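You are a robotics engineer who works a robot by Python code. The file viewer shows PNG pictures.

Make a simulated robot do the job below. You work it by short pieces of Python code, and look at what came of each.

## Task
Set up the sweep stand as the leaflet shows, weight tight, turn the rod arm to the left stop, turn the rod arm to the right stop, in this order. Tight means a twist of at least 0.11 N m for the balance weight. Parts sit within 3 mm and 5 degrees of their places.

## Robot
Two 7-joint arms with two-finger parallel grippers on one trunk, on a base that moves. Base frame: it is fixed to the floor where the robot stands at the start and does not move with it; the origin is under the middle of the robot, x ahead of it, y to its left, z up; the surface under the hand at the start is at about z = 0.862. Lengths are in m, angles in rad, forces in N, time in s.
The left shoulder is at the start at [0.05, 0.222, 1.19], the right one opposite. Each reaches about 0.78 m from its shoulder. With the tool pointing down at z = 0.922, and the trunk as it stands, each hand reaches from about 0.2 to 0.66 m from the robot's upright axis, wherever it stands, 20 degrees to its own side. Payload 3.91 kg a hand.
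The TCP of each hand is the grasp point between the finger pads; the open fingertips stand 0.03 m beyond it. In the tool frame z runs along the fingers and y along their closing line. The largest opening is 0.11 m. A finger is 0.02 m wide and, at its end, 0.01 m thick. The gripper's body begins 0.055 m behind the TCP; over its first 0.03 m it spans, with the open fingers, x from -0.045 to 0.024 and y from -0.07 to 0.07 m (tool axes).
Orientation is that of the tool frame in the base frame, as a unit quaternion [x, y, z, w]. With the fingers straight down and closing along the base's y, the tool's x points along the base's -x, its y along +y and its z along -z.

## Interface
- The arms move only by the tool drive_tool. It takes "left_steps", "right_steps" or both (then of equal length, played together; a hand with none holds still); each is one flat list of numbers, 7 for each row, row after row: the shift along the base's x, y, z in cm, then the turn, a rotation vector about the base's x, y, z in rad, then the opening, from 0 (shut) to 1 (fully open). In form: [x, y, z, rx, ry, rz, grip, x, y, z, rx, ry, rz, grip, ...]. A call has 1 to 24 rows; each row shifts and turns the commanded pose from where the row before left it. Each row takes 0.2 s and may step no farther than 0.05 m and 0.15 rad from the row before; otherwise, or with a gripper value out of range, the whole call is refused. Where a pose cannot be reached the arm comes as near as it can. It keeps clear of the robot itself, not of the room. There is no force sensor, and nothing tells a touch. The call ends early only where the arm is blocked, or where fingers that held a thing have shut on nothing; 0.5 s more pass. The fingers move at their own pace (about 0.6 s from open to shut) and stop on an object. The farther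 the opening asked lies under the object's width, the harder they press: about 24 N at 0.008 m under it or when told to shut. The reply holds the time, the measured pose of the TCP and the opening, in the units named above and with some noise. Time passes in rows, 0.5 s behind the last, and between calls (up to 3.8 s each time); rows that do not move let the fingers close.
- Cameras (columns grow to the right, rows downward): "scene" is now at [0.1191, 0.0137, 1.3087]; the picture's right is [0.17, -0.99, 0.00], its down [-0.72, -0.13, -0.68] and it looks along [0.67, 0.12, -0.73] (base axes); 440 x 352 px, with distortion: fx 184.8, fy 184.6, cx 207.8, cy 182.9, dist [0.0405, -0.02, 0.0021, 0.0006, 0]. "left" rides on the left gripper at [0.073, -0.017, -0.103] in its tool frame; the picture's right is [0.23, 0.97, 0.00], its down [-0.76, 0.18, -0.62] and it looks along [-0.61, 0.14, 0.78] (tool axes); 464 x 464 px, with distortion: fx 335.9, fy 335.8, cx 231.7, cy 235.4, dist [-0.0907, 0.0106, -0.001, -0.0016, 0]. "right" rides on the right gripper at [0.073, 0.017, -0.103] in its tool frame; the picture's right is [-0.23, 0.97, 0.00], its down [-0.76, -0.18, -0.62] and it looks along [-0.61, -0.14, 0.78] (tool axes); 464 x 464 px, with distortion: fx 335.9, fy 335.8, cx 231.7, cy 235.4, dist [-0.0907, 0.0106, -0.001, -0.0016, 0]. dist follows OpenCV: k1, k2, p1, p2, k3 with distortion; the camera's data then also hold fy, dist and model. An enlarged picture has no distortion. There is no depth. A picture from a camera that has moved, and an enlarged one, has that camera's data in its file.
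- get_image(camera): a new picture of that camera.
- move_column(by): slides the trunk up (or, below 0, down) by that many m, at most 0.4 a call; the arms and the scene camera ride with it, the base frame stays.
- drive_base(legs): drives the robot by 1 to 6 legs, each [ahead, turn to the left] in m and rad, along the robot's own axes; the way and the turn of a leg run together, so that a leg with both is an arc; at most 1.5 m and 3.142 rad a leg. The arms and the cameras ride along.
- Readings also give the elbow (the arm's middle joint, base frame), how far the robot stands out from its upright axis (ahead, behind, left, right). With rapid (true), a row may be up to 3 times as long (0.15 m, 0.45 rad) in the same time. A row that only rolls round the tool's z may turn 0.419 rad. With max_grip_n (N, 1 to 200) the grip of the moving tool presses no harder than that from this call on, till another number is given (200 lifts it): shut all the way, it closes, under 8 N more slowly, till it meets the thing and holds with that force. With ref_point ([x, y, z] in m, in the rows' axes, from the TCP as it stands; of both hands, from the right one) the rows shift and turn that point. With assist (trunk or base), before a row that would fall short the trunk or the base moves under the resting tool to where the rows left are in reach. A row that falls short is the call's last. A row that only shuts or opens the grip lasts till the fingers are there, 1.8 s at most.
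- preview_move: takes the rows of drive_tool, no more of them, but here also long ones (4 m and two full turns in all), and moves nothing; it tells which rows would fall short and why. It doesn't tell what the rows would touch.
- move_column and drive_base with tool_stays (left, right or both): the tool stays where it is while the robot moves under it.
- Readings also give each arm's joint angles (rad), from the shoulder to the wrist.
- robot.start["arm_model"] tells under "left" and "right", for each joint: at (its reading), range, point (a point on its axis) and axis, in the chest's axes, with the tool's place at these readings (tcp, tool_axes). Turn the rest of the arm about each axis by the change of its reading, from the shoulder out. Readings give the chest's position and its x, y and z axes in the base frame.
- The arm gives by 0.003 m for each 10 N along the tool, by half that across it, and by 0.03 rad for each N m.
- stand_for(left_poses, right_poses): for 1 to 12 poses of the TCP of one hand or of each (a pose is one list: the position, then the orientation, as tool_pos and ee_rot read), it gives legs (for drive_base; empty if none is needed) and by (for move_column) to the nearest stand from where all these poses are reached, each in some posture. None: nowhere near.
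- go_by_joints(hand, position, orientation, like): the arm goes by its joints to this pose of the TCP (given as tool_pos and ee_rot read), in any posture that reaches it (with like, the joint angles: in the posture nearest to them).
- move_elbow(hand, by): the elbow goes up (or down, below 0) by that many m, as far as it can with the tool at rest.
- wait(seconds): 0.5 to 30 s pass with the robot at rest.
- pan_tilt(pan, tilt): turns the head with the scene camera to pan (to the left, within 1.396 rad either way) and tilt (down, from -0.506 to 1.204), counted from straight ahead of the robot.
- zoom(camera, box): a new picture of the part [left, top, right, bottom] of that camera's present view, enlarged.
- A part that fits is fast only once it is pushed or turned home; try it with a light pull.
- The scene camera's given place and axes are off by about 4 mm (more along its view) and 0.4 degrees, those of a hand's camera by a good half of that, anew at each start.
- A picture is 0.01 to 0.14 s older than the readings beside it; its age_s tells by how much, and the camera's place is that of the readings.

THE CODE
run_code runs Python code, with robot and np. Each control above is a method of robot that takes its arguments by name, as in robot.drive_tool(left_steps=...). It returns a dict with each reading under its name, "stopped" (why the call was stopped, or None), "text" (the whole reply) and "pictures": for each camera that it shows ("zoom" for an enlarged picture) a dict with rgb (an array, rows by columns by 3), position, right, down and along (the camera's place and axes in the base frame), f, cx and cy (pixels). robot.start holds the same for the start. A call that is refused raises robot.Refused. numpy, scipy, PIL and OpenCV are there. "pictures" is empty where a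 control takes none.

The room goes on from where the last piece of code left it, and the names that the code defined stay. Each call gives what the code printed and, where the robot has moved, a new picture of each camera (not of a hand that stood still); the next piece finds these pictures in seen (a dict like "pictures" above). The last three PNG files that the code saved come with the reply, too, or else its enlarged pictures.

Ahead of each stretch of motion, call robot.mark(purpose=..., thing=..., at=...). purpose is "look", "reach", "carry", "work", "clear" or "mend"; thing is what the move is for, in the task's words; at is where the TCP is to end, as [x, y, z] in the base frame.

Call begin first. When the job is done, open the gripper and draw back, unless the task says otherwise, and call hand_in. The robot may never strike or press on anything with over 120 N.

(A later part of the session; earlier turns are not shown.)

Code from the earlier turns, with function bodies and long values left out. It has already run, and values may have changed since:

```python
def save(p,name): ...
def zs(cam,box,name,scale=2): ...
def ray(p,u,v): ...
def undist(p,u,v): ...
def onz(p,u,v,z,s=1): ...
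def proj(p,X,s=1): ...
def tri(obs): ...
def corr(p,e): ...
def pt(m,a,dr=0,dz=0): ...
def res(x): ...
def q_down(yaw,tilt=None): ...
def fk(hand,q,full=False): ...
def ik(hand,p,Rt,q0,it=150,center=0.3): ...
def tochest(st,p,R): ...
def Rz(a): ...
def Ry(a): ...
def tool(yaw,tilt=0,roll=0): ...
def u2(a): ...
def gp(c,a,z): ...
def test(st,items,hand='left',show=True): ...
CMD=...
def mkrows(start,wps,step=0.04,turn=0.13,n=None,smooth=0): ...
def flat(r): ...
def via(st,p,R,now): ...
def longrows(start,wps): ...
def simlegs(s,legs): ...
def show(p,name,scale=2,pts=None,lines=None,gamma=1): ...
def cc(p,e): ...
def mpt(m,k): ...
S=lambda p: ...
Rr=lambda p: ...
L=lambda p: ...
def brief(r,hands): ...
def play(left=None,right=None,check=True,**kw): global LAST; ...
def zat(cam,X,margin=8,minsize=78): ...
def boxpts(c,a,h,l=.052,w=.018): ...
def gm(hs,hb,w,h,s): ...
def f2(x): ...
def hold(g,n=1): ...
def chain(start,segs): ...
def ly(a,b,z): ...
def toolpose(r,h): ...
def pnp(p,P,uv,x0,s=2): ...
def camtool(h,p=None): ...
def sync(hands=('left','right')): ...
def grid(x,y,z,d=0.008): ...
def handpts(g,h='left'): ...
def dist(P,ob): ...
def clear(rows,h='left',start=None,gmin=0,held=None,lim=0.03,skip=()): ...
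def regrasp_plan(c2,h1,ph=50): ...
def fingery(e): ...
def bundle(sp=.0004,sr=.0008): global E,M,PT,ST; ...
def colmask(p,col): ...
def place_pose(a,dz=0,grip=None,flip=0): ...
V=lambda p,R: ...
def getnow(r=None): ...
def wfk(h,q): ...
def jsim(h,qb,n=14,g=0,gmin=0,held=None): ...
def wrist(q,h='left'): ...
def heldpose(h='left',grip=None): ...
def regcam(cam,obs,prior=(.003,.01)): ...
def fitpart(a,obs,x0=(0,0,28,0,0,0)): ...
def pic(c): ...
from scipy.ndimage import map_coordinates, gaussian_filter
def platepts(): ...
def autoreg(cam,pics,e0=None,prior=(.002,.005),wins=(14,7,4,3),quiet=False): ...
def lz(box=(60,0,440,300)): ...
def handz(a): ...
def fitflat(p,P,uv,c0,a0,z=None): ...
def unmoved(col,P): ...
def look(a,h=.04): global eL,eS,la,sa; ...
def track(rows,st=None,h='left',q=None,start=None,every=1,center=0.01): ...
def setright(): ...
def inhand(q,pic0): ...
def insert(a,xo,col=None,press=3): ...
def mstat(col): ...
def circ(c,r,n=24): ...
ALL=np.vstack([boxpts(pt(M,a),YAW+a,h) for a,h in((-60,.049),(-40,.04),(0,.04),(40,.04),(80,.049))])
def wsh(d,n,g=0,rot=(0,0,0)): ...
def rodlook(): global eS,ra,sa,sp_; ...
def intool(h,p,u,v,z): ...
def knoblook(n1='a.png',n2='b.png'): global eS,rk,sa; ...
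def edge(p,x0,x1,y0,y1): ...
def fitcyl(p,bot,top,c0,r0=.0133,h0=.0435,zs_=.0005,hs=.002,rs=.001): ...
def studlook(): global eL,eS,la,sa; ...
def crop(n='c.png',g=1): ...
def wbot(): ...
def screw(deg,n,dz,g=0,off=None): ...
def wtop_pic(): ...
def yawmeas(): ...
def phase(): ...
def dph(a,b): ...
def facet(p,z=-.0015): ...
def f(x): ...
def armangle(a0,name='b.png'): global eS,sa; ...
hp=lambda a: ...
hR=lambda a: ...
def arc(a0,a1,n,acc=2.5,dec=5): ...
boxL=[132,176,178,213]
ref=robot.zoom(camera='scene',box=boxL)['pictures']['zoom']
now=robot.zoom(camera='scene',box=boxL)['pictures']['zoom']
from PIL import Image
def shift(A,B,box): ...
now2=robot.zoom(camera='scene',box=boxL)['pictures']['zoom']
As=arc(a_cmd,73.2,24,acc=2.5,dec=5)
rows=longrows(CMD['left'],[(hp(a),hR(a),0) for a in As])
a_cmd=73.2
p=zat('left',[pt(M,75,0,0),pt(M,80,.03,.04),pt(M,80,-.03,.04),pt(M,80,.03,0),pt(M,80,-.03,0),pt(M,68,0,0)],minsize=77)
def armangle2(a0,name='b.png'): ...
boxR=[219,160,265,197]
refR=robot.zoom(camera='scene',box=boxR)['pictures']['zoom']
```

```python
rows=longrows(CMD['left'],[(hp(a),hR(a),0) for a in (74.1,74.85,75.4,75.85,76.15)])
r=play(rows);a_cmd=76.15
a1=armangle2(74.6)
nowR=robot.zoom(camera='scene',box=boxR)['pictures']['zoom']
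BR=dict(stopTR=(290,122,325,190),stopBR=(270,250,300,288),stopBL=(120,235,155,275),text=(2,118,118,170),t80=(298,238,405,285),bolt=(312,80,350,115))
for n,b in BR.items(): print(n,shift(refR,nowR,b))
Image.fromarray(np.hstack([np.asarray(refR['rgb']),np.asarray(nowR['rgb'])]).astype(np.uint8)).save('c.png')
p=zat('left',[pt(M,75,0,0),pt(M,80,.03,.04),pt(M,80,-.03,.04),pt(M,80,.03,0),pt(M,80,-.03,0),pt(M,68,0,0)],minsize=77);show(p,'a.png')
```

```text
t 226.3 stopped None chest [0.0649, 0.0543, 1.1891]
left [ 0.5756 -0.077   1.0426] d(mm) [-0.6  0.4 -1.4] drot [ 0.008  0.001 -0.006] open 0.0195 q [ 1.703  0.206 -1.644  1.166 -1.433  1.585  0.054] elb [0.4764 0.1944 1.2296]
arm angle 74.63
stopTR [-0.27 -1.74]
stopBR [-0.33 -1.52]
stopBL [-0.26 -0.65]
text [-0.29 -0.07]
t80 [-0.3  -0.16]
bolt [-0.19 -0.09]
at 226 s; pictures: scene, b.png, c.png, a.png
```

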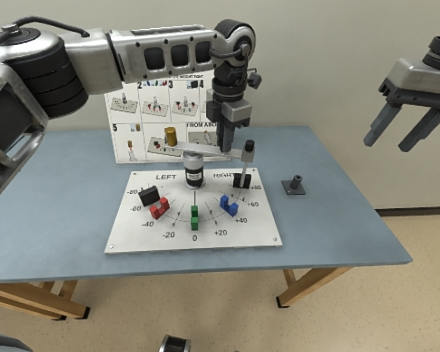

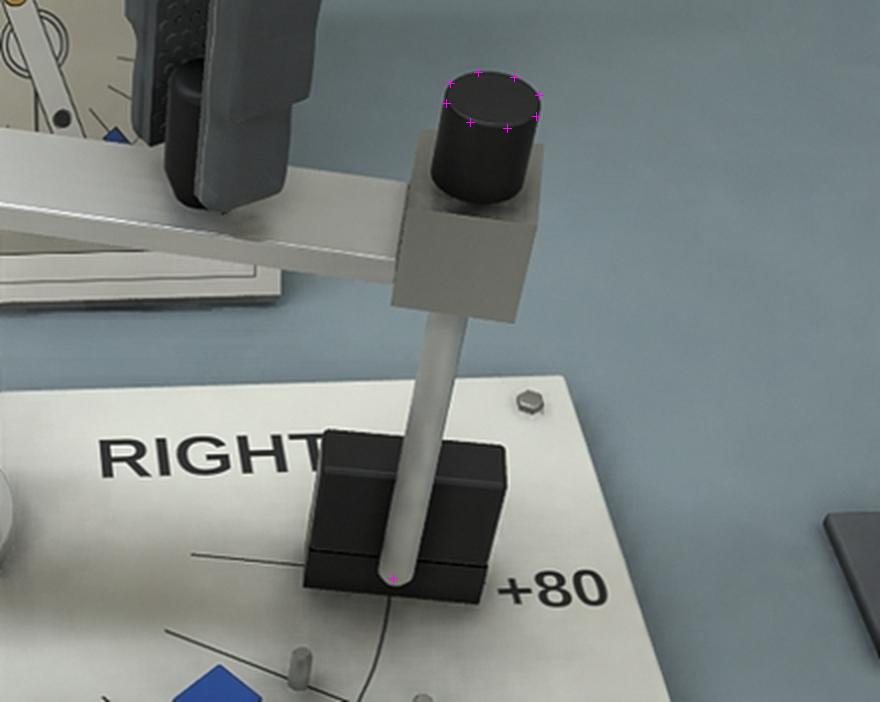

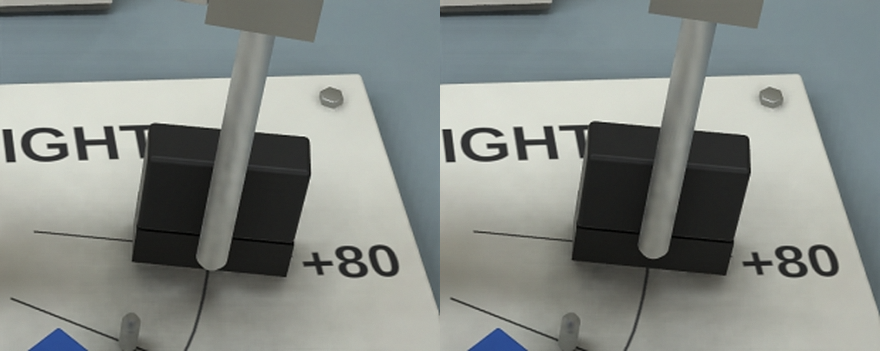

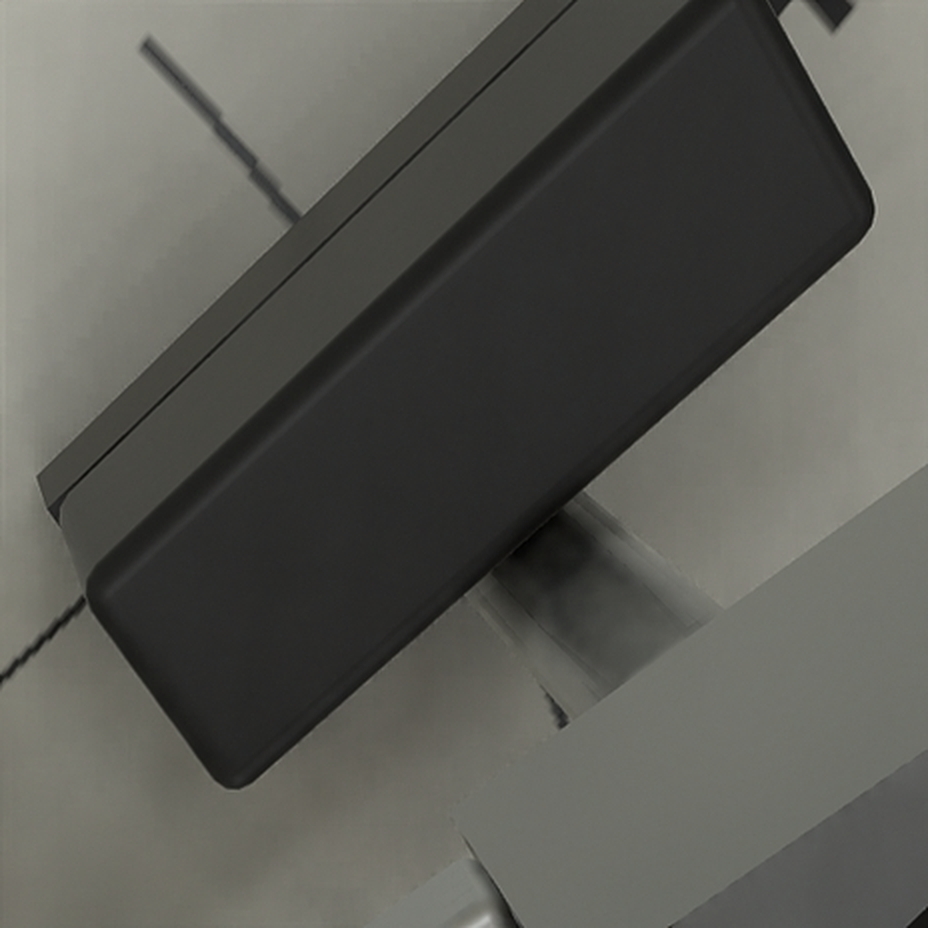

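```python
p0=CMD['left'][0].copy();R0=CMD['left'][1].copy()
pend=np.array([0.43,0.13,1.14])
st=[p0,R0,.42]
rows=np.vstack([hold(.42,1),longrows(st,[(p0+[0,0,.012],R0,.42),(p0+[0,0,.035],R0,.42)]),
  mkrows([p0+[0,0,.035],R0,.42],[(p0+[0,0,.085],R0,.42),(pend,tool(75),.42)],step=.038,smooth=1)])
print(np.round(rows,2))
print(robot.preview_move(left_steps=flat(rows))['text'])
try:
    NOW=getnow();print(track(rows))
except Exception as e: print('track',e)
```

```text
[[ 0.    0.    0.    0.    0.    0.    0.42]
 [ 0.    0.    1.2   0.    0.    0.    0.42]
 [ 0.    0.    2.3   0.    0.    0.    0.42]
 [-0.37  0.53  3.18  0.    0.    0.    0.42]
 [-1.29  1.84  1.65  0.   -0.   -0.06  0.42]
 [-2.01  2.86  0.45  0.   -0.   -0.09  0.42]
 [-2.19  3.1   0.16  0.   -0.   -0.09  0.42]
 [-2.19  3.1   0.16  0.   -0.   -0.09  0.42]
 [-2.19  3.1   0.16  0.   -0.   -0.09  0.42]
 [-2.19  3.1   0.16  0.   -0.   -0.09  0.42]
 [-2.19  3.1   0.16  0.   -0.   -0.09  0.42]]
every row is in reach
1 [ 1.71  0.2  -1.64  1.16 -1.43  1.58  0.06] err 0.000 ext 0.513 dq 0.01 elb [0.47 0.19 1.23]
2 [ 1.73  0.2  -1.63  1.15 -1.42  1.6   0.05] err 0.000 ext 0.514 dq 0.02 elb [0.47 0.19 1.23]
3 [ 1.76  0.19 -1.62  1.13 -1.4   1.64  0.04] err 0.000 ext 0.517 dq 0.04 elb [0.47 0.19 1.24]
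4 [ 1.82  0.2  -1.59  1.13 -1.37  1.7   0.05] err 0.000 ext 0.516 dq 0.05 elb [0.47 0.19 1.26]
5 [ 1.85  0.27 -1.57  1.24 -1.34  1.73  0.03] err 0.000 ext 0.499 dq 0.12 elb [0.47 0.22 1.27]
6 [ 1.86  0.39 -1.55  1.43 -1.32  1.73  0.02] err 0.000 ext 0.468 dq 0.19 elb [0.47 0.25 1.27]
7 [ 1.87  0.5  -1.53  1.61 -1.3   1.74 -0.  ] err 0.000 ext 0.434 dq 0.18 elb [0.47 0.29 1.27]
8 [ 1.88  0.61 -1.51  1.77 -1.27  1.75 -0.04] err 0.000 ext 0.401 dq 0.16 elb [0.46 0.32 1.27]
9 [ 1.89  0.72 -1.49  1.92 -1.24  1.76 -0.08] err 0.000 ext 0.369 dq 0.15 elb [0.45 0.35 1.27]
10 [ 1.91  0.83 -1.46  2.05 -1.2   1.78 -0.14] err 0.000 ext 0.337 dq 0.13 elb [0.44 0.38 1.26]
11 [ 1.92  0.94 -1.43  2.17 -1.15  1.8  -0.21] err 0.000 ext 0.308 dq 0.12 elb [0.43 0.41 1.26]
forearm: {}
[ 1.9241  0.945  -1.4276  2.1747 -1.1475  1.7963 -0.2133]
at 226 s; pictures: scene
```

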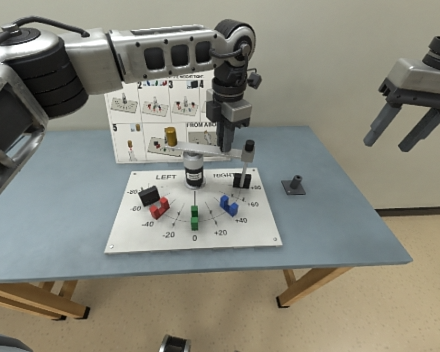

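```python
robot.mark(purpose='clear',thing='rod arm',at=[float(x) for x in pend])
r=play(rows)
a1=armangle2(74.6)
sp_=robot.zoom(camera='scene',box=[128,150,262,257])['pictures']['zoom'];e=autoreg('scene',[sp_],prior=(.001,.002),wins=(6,3,2),quiet=True)
show(cc(sp_,e),'a.png',pts=ALL)
zs('scene',[146,114,219,172],'c.png');
```

```text
t 229.2 stopped None chest [0.0655, 0.054, 1.189]
left [0.4285 0.1316 1.1394] d(mm) [-1.5  1.6 -0.6] drot [-0.001 -0.011 -0.002] open 0.0458 q [ 1.901  0.956 -1.4    2.192 -1.161  1.808 -0.209] elb [0.4241 0.4078 1.2536]
arm angle 74.54
at 229 s; pictures: scene, left, b.png, a.png, c.png
```

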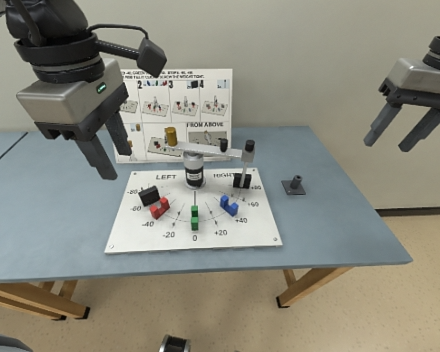

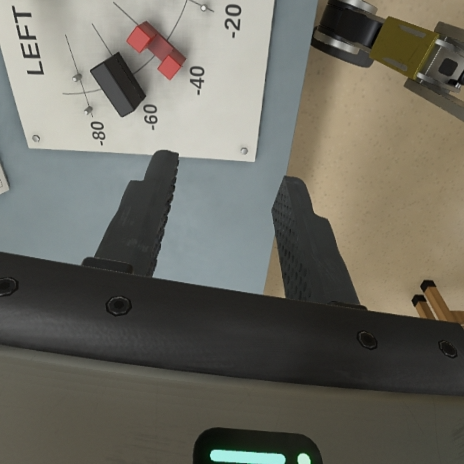

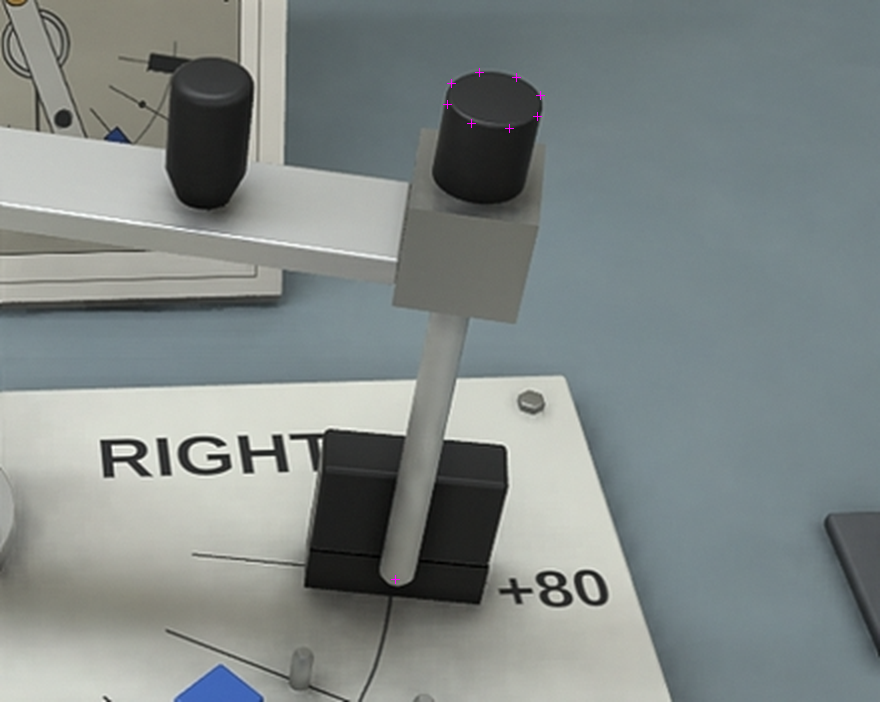

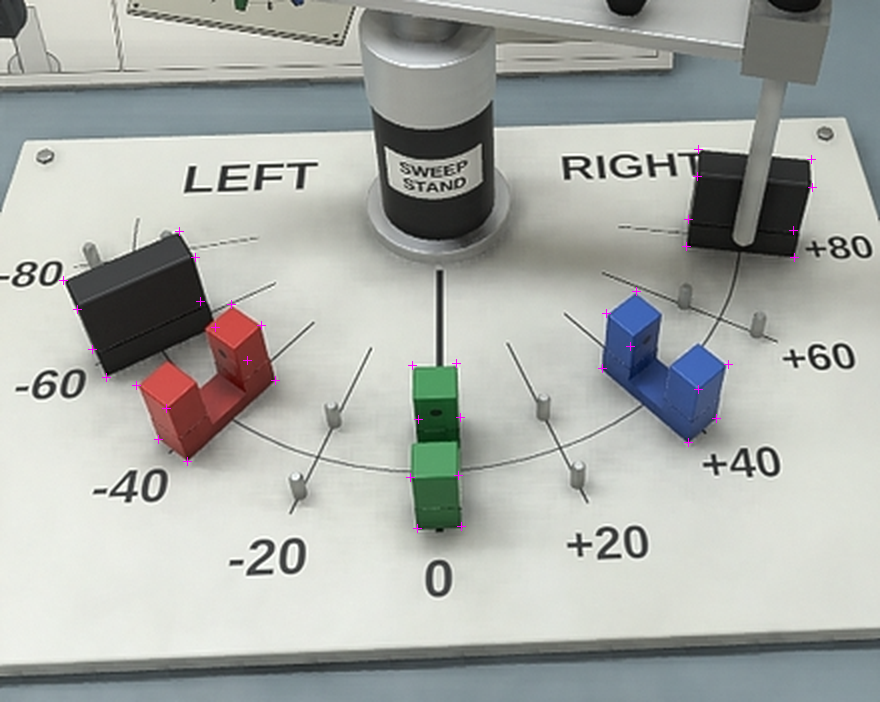

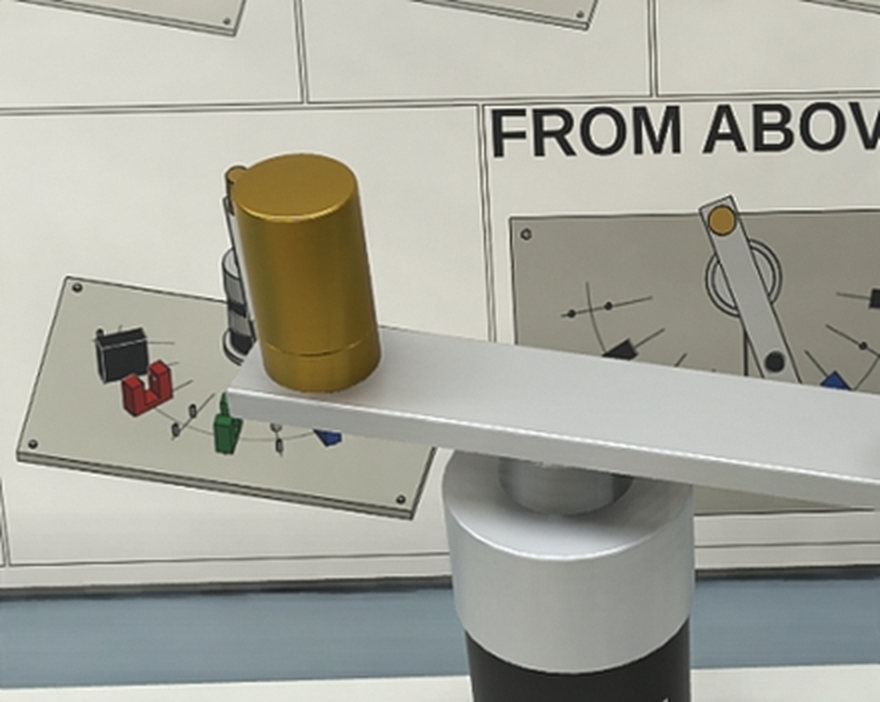

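```python
zs('scene',[105,64,240,170],'a.png');zs('left',[60,0,220,160],'b.png');zs('scene',[262,162,322,210],'c.png');
```

```text
at 229 s; pictures: a.png, b.png, c.png
```

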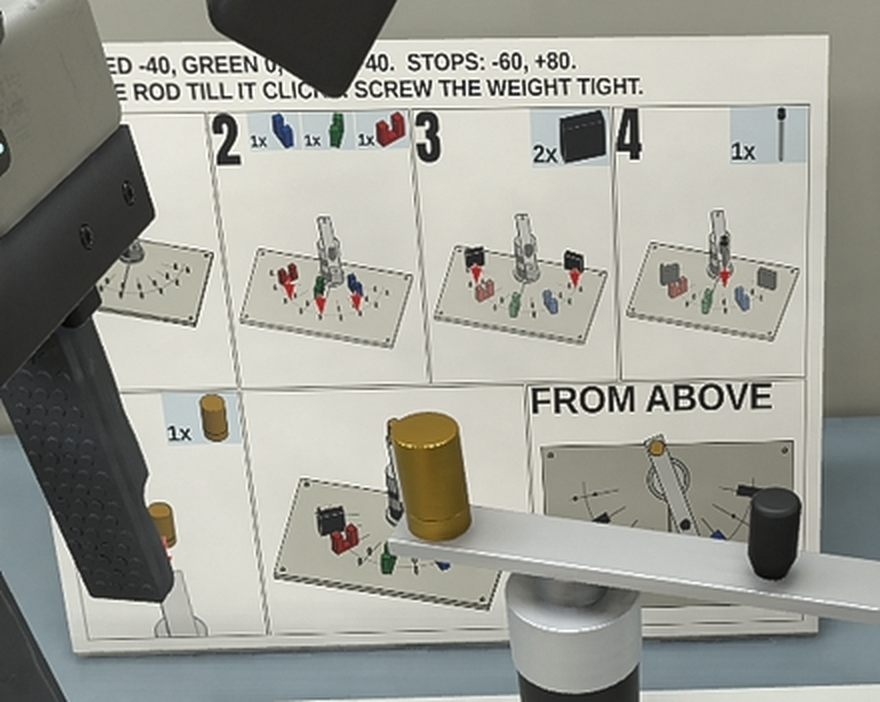

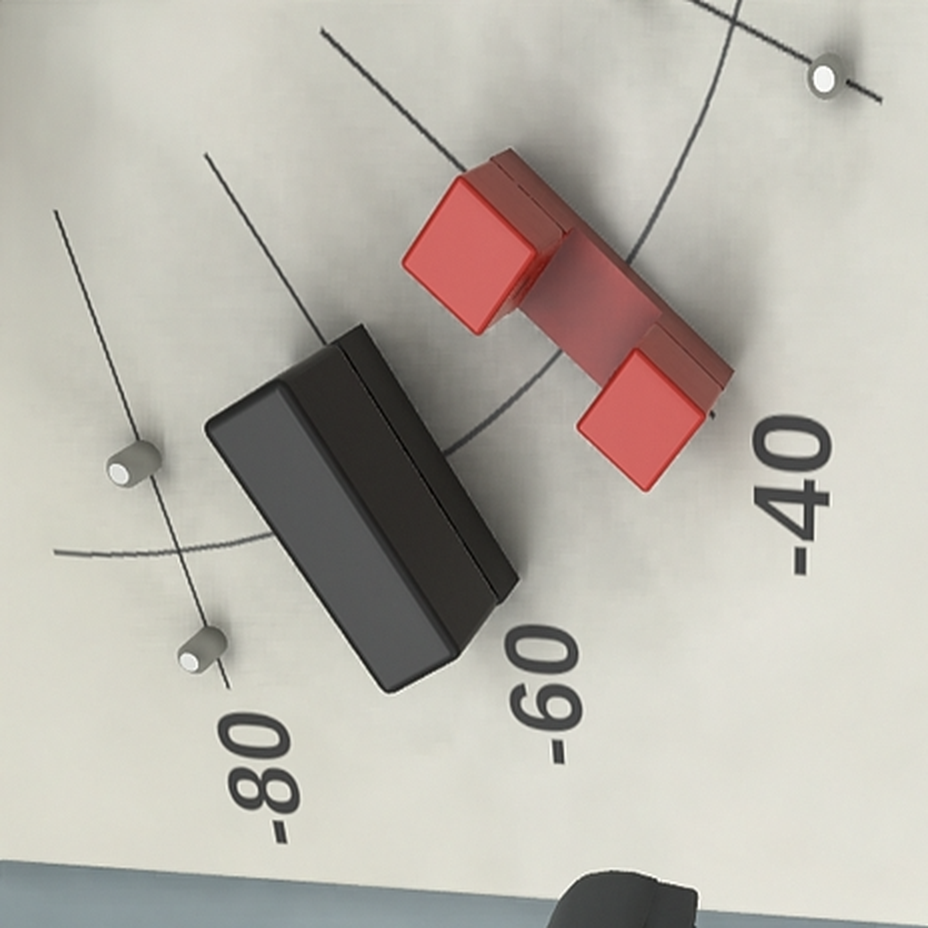

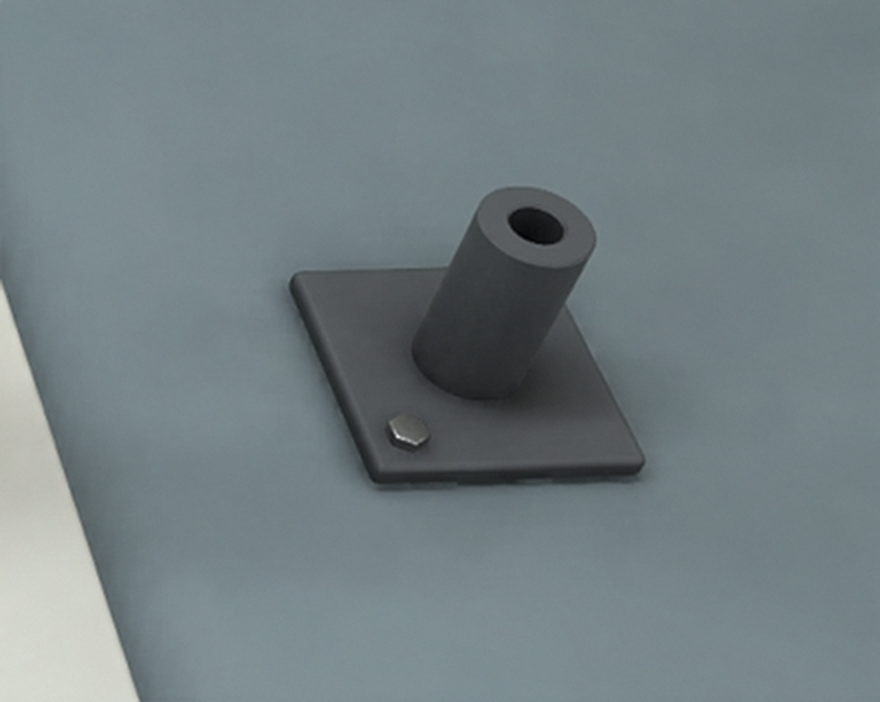

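Request:
hand_in()

```text
Handed in.
```

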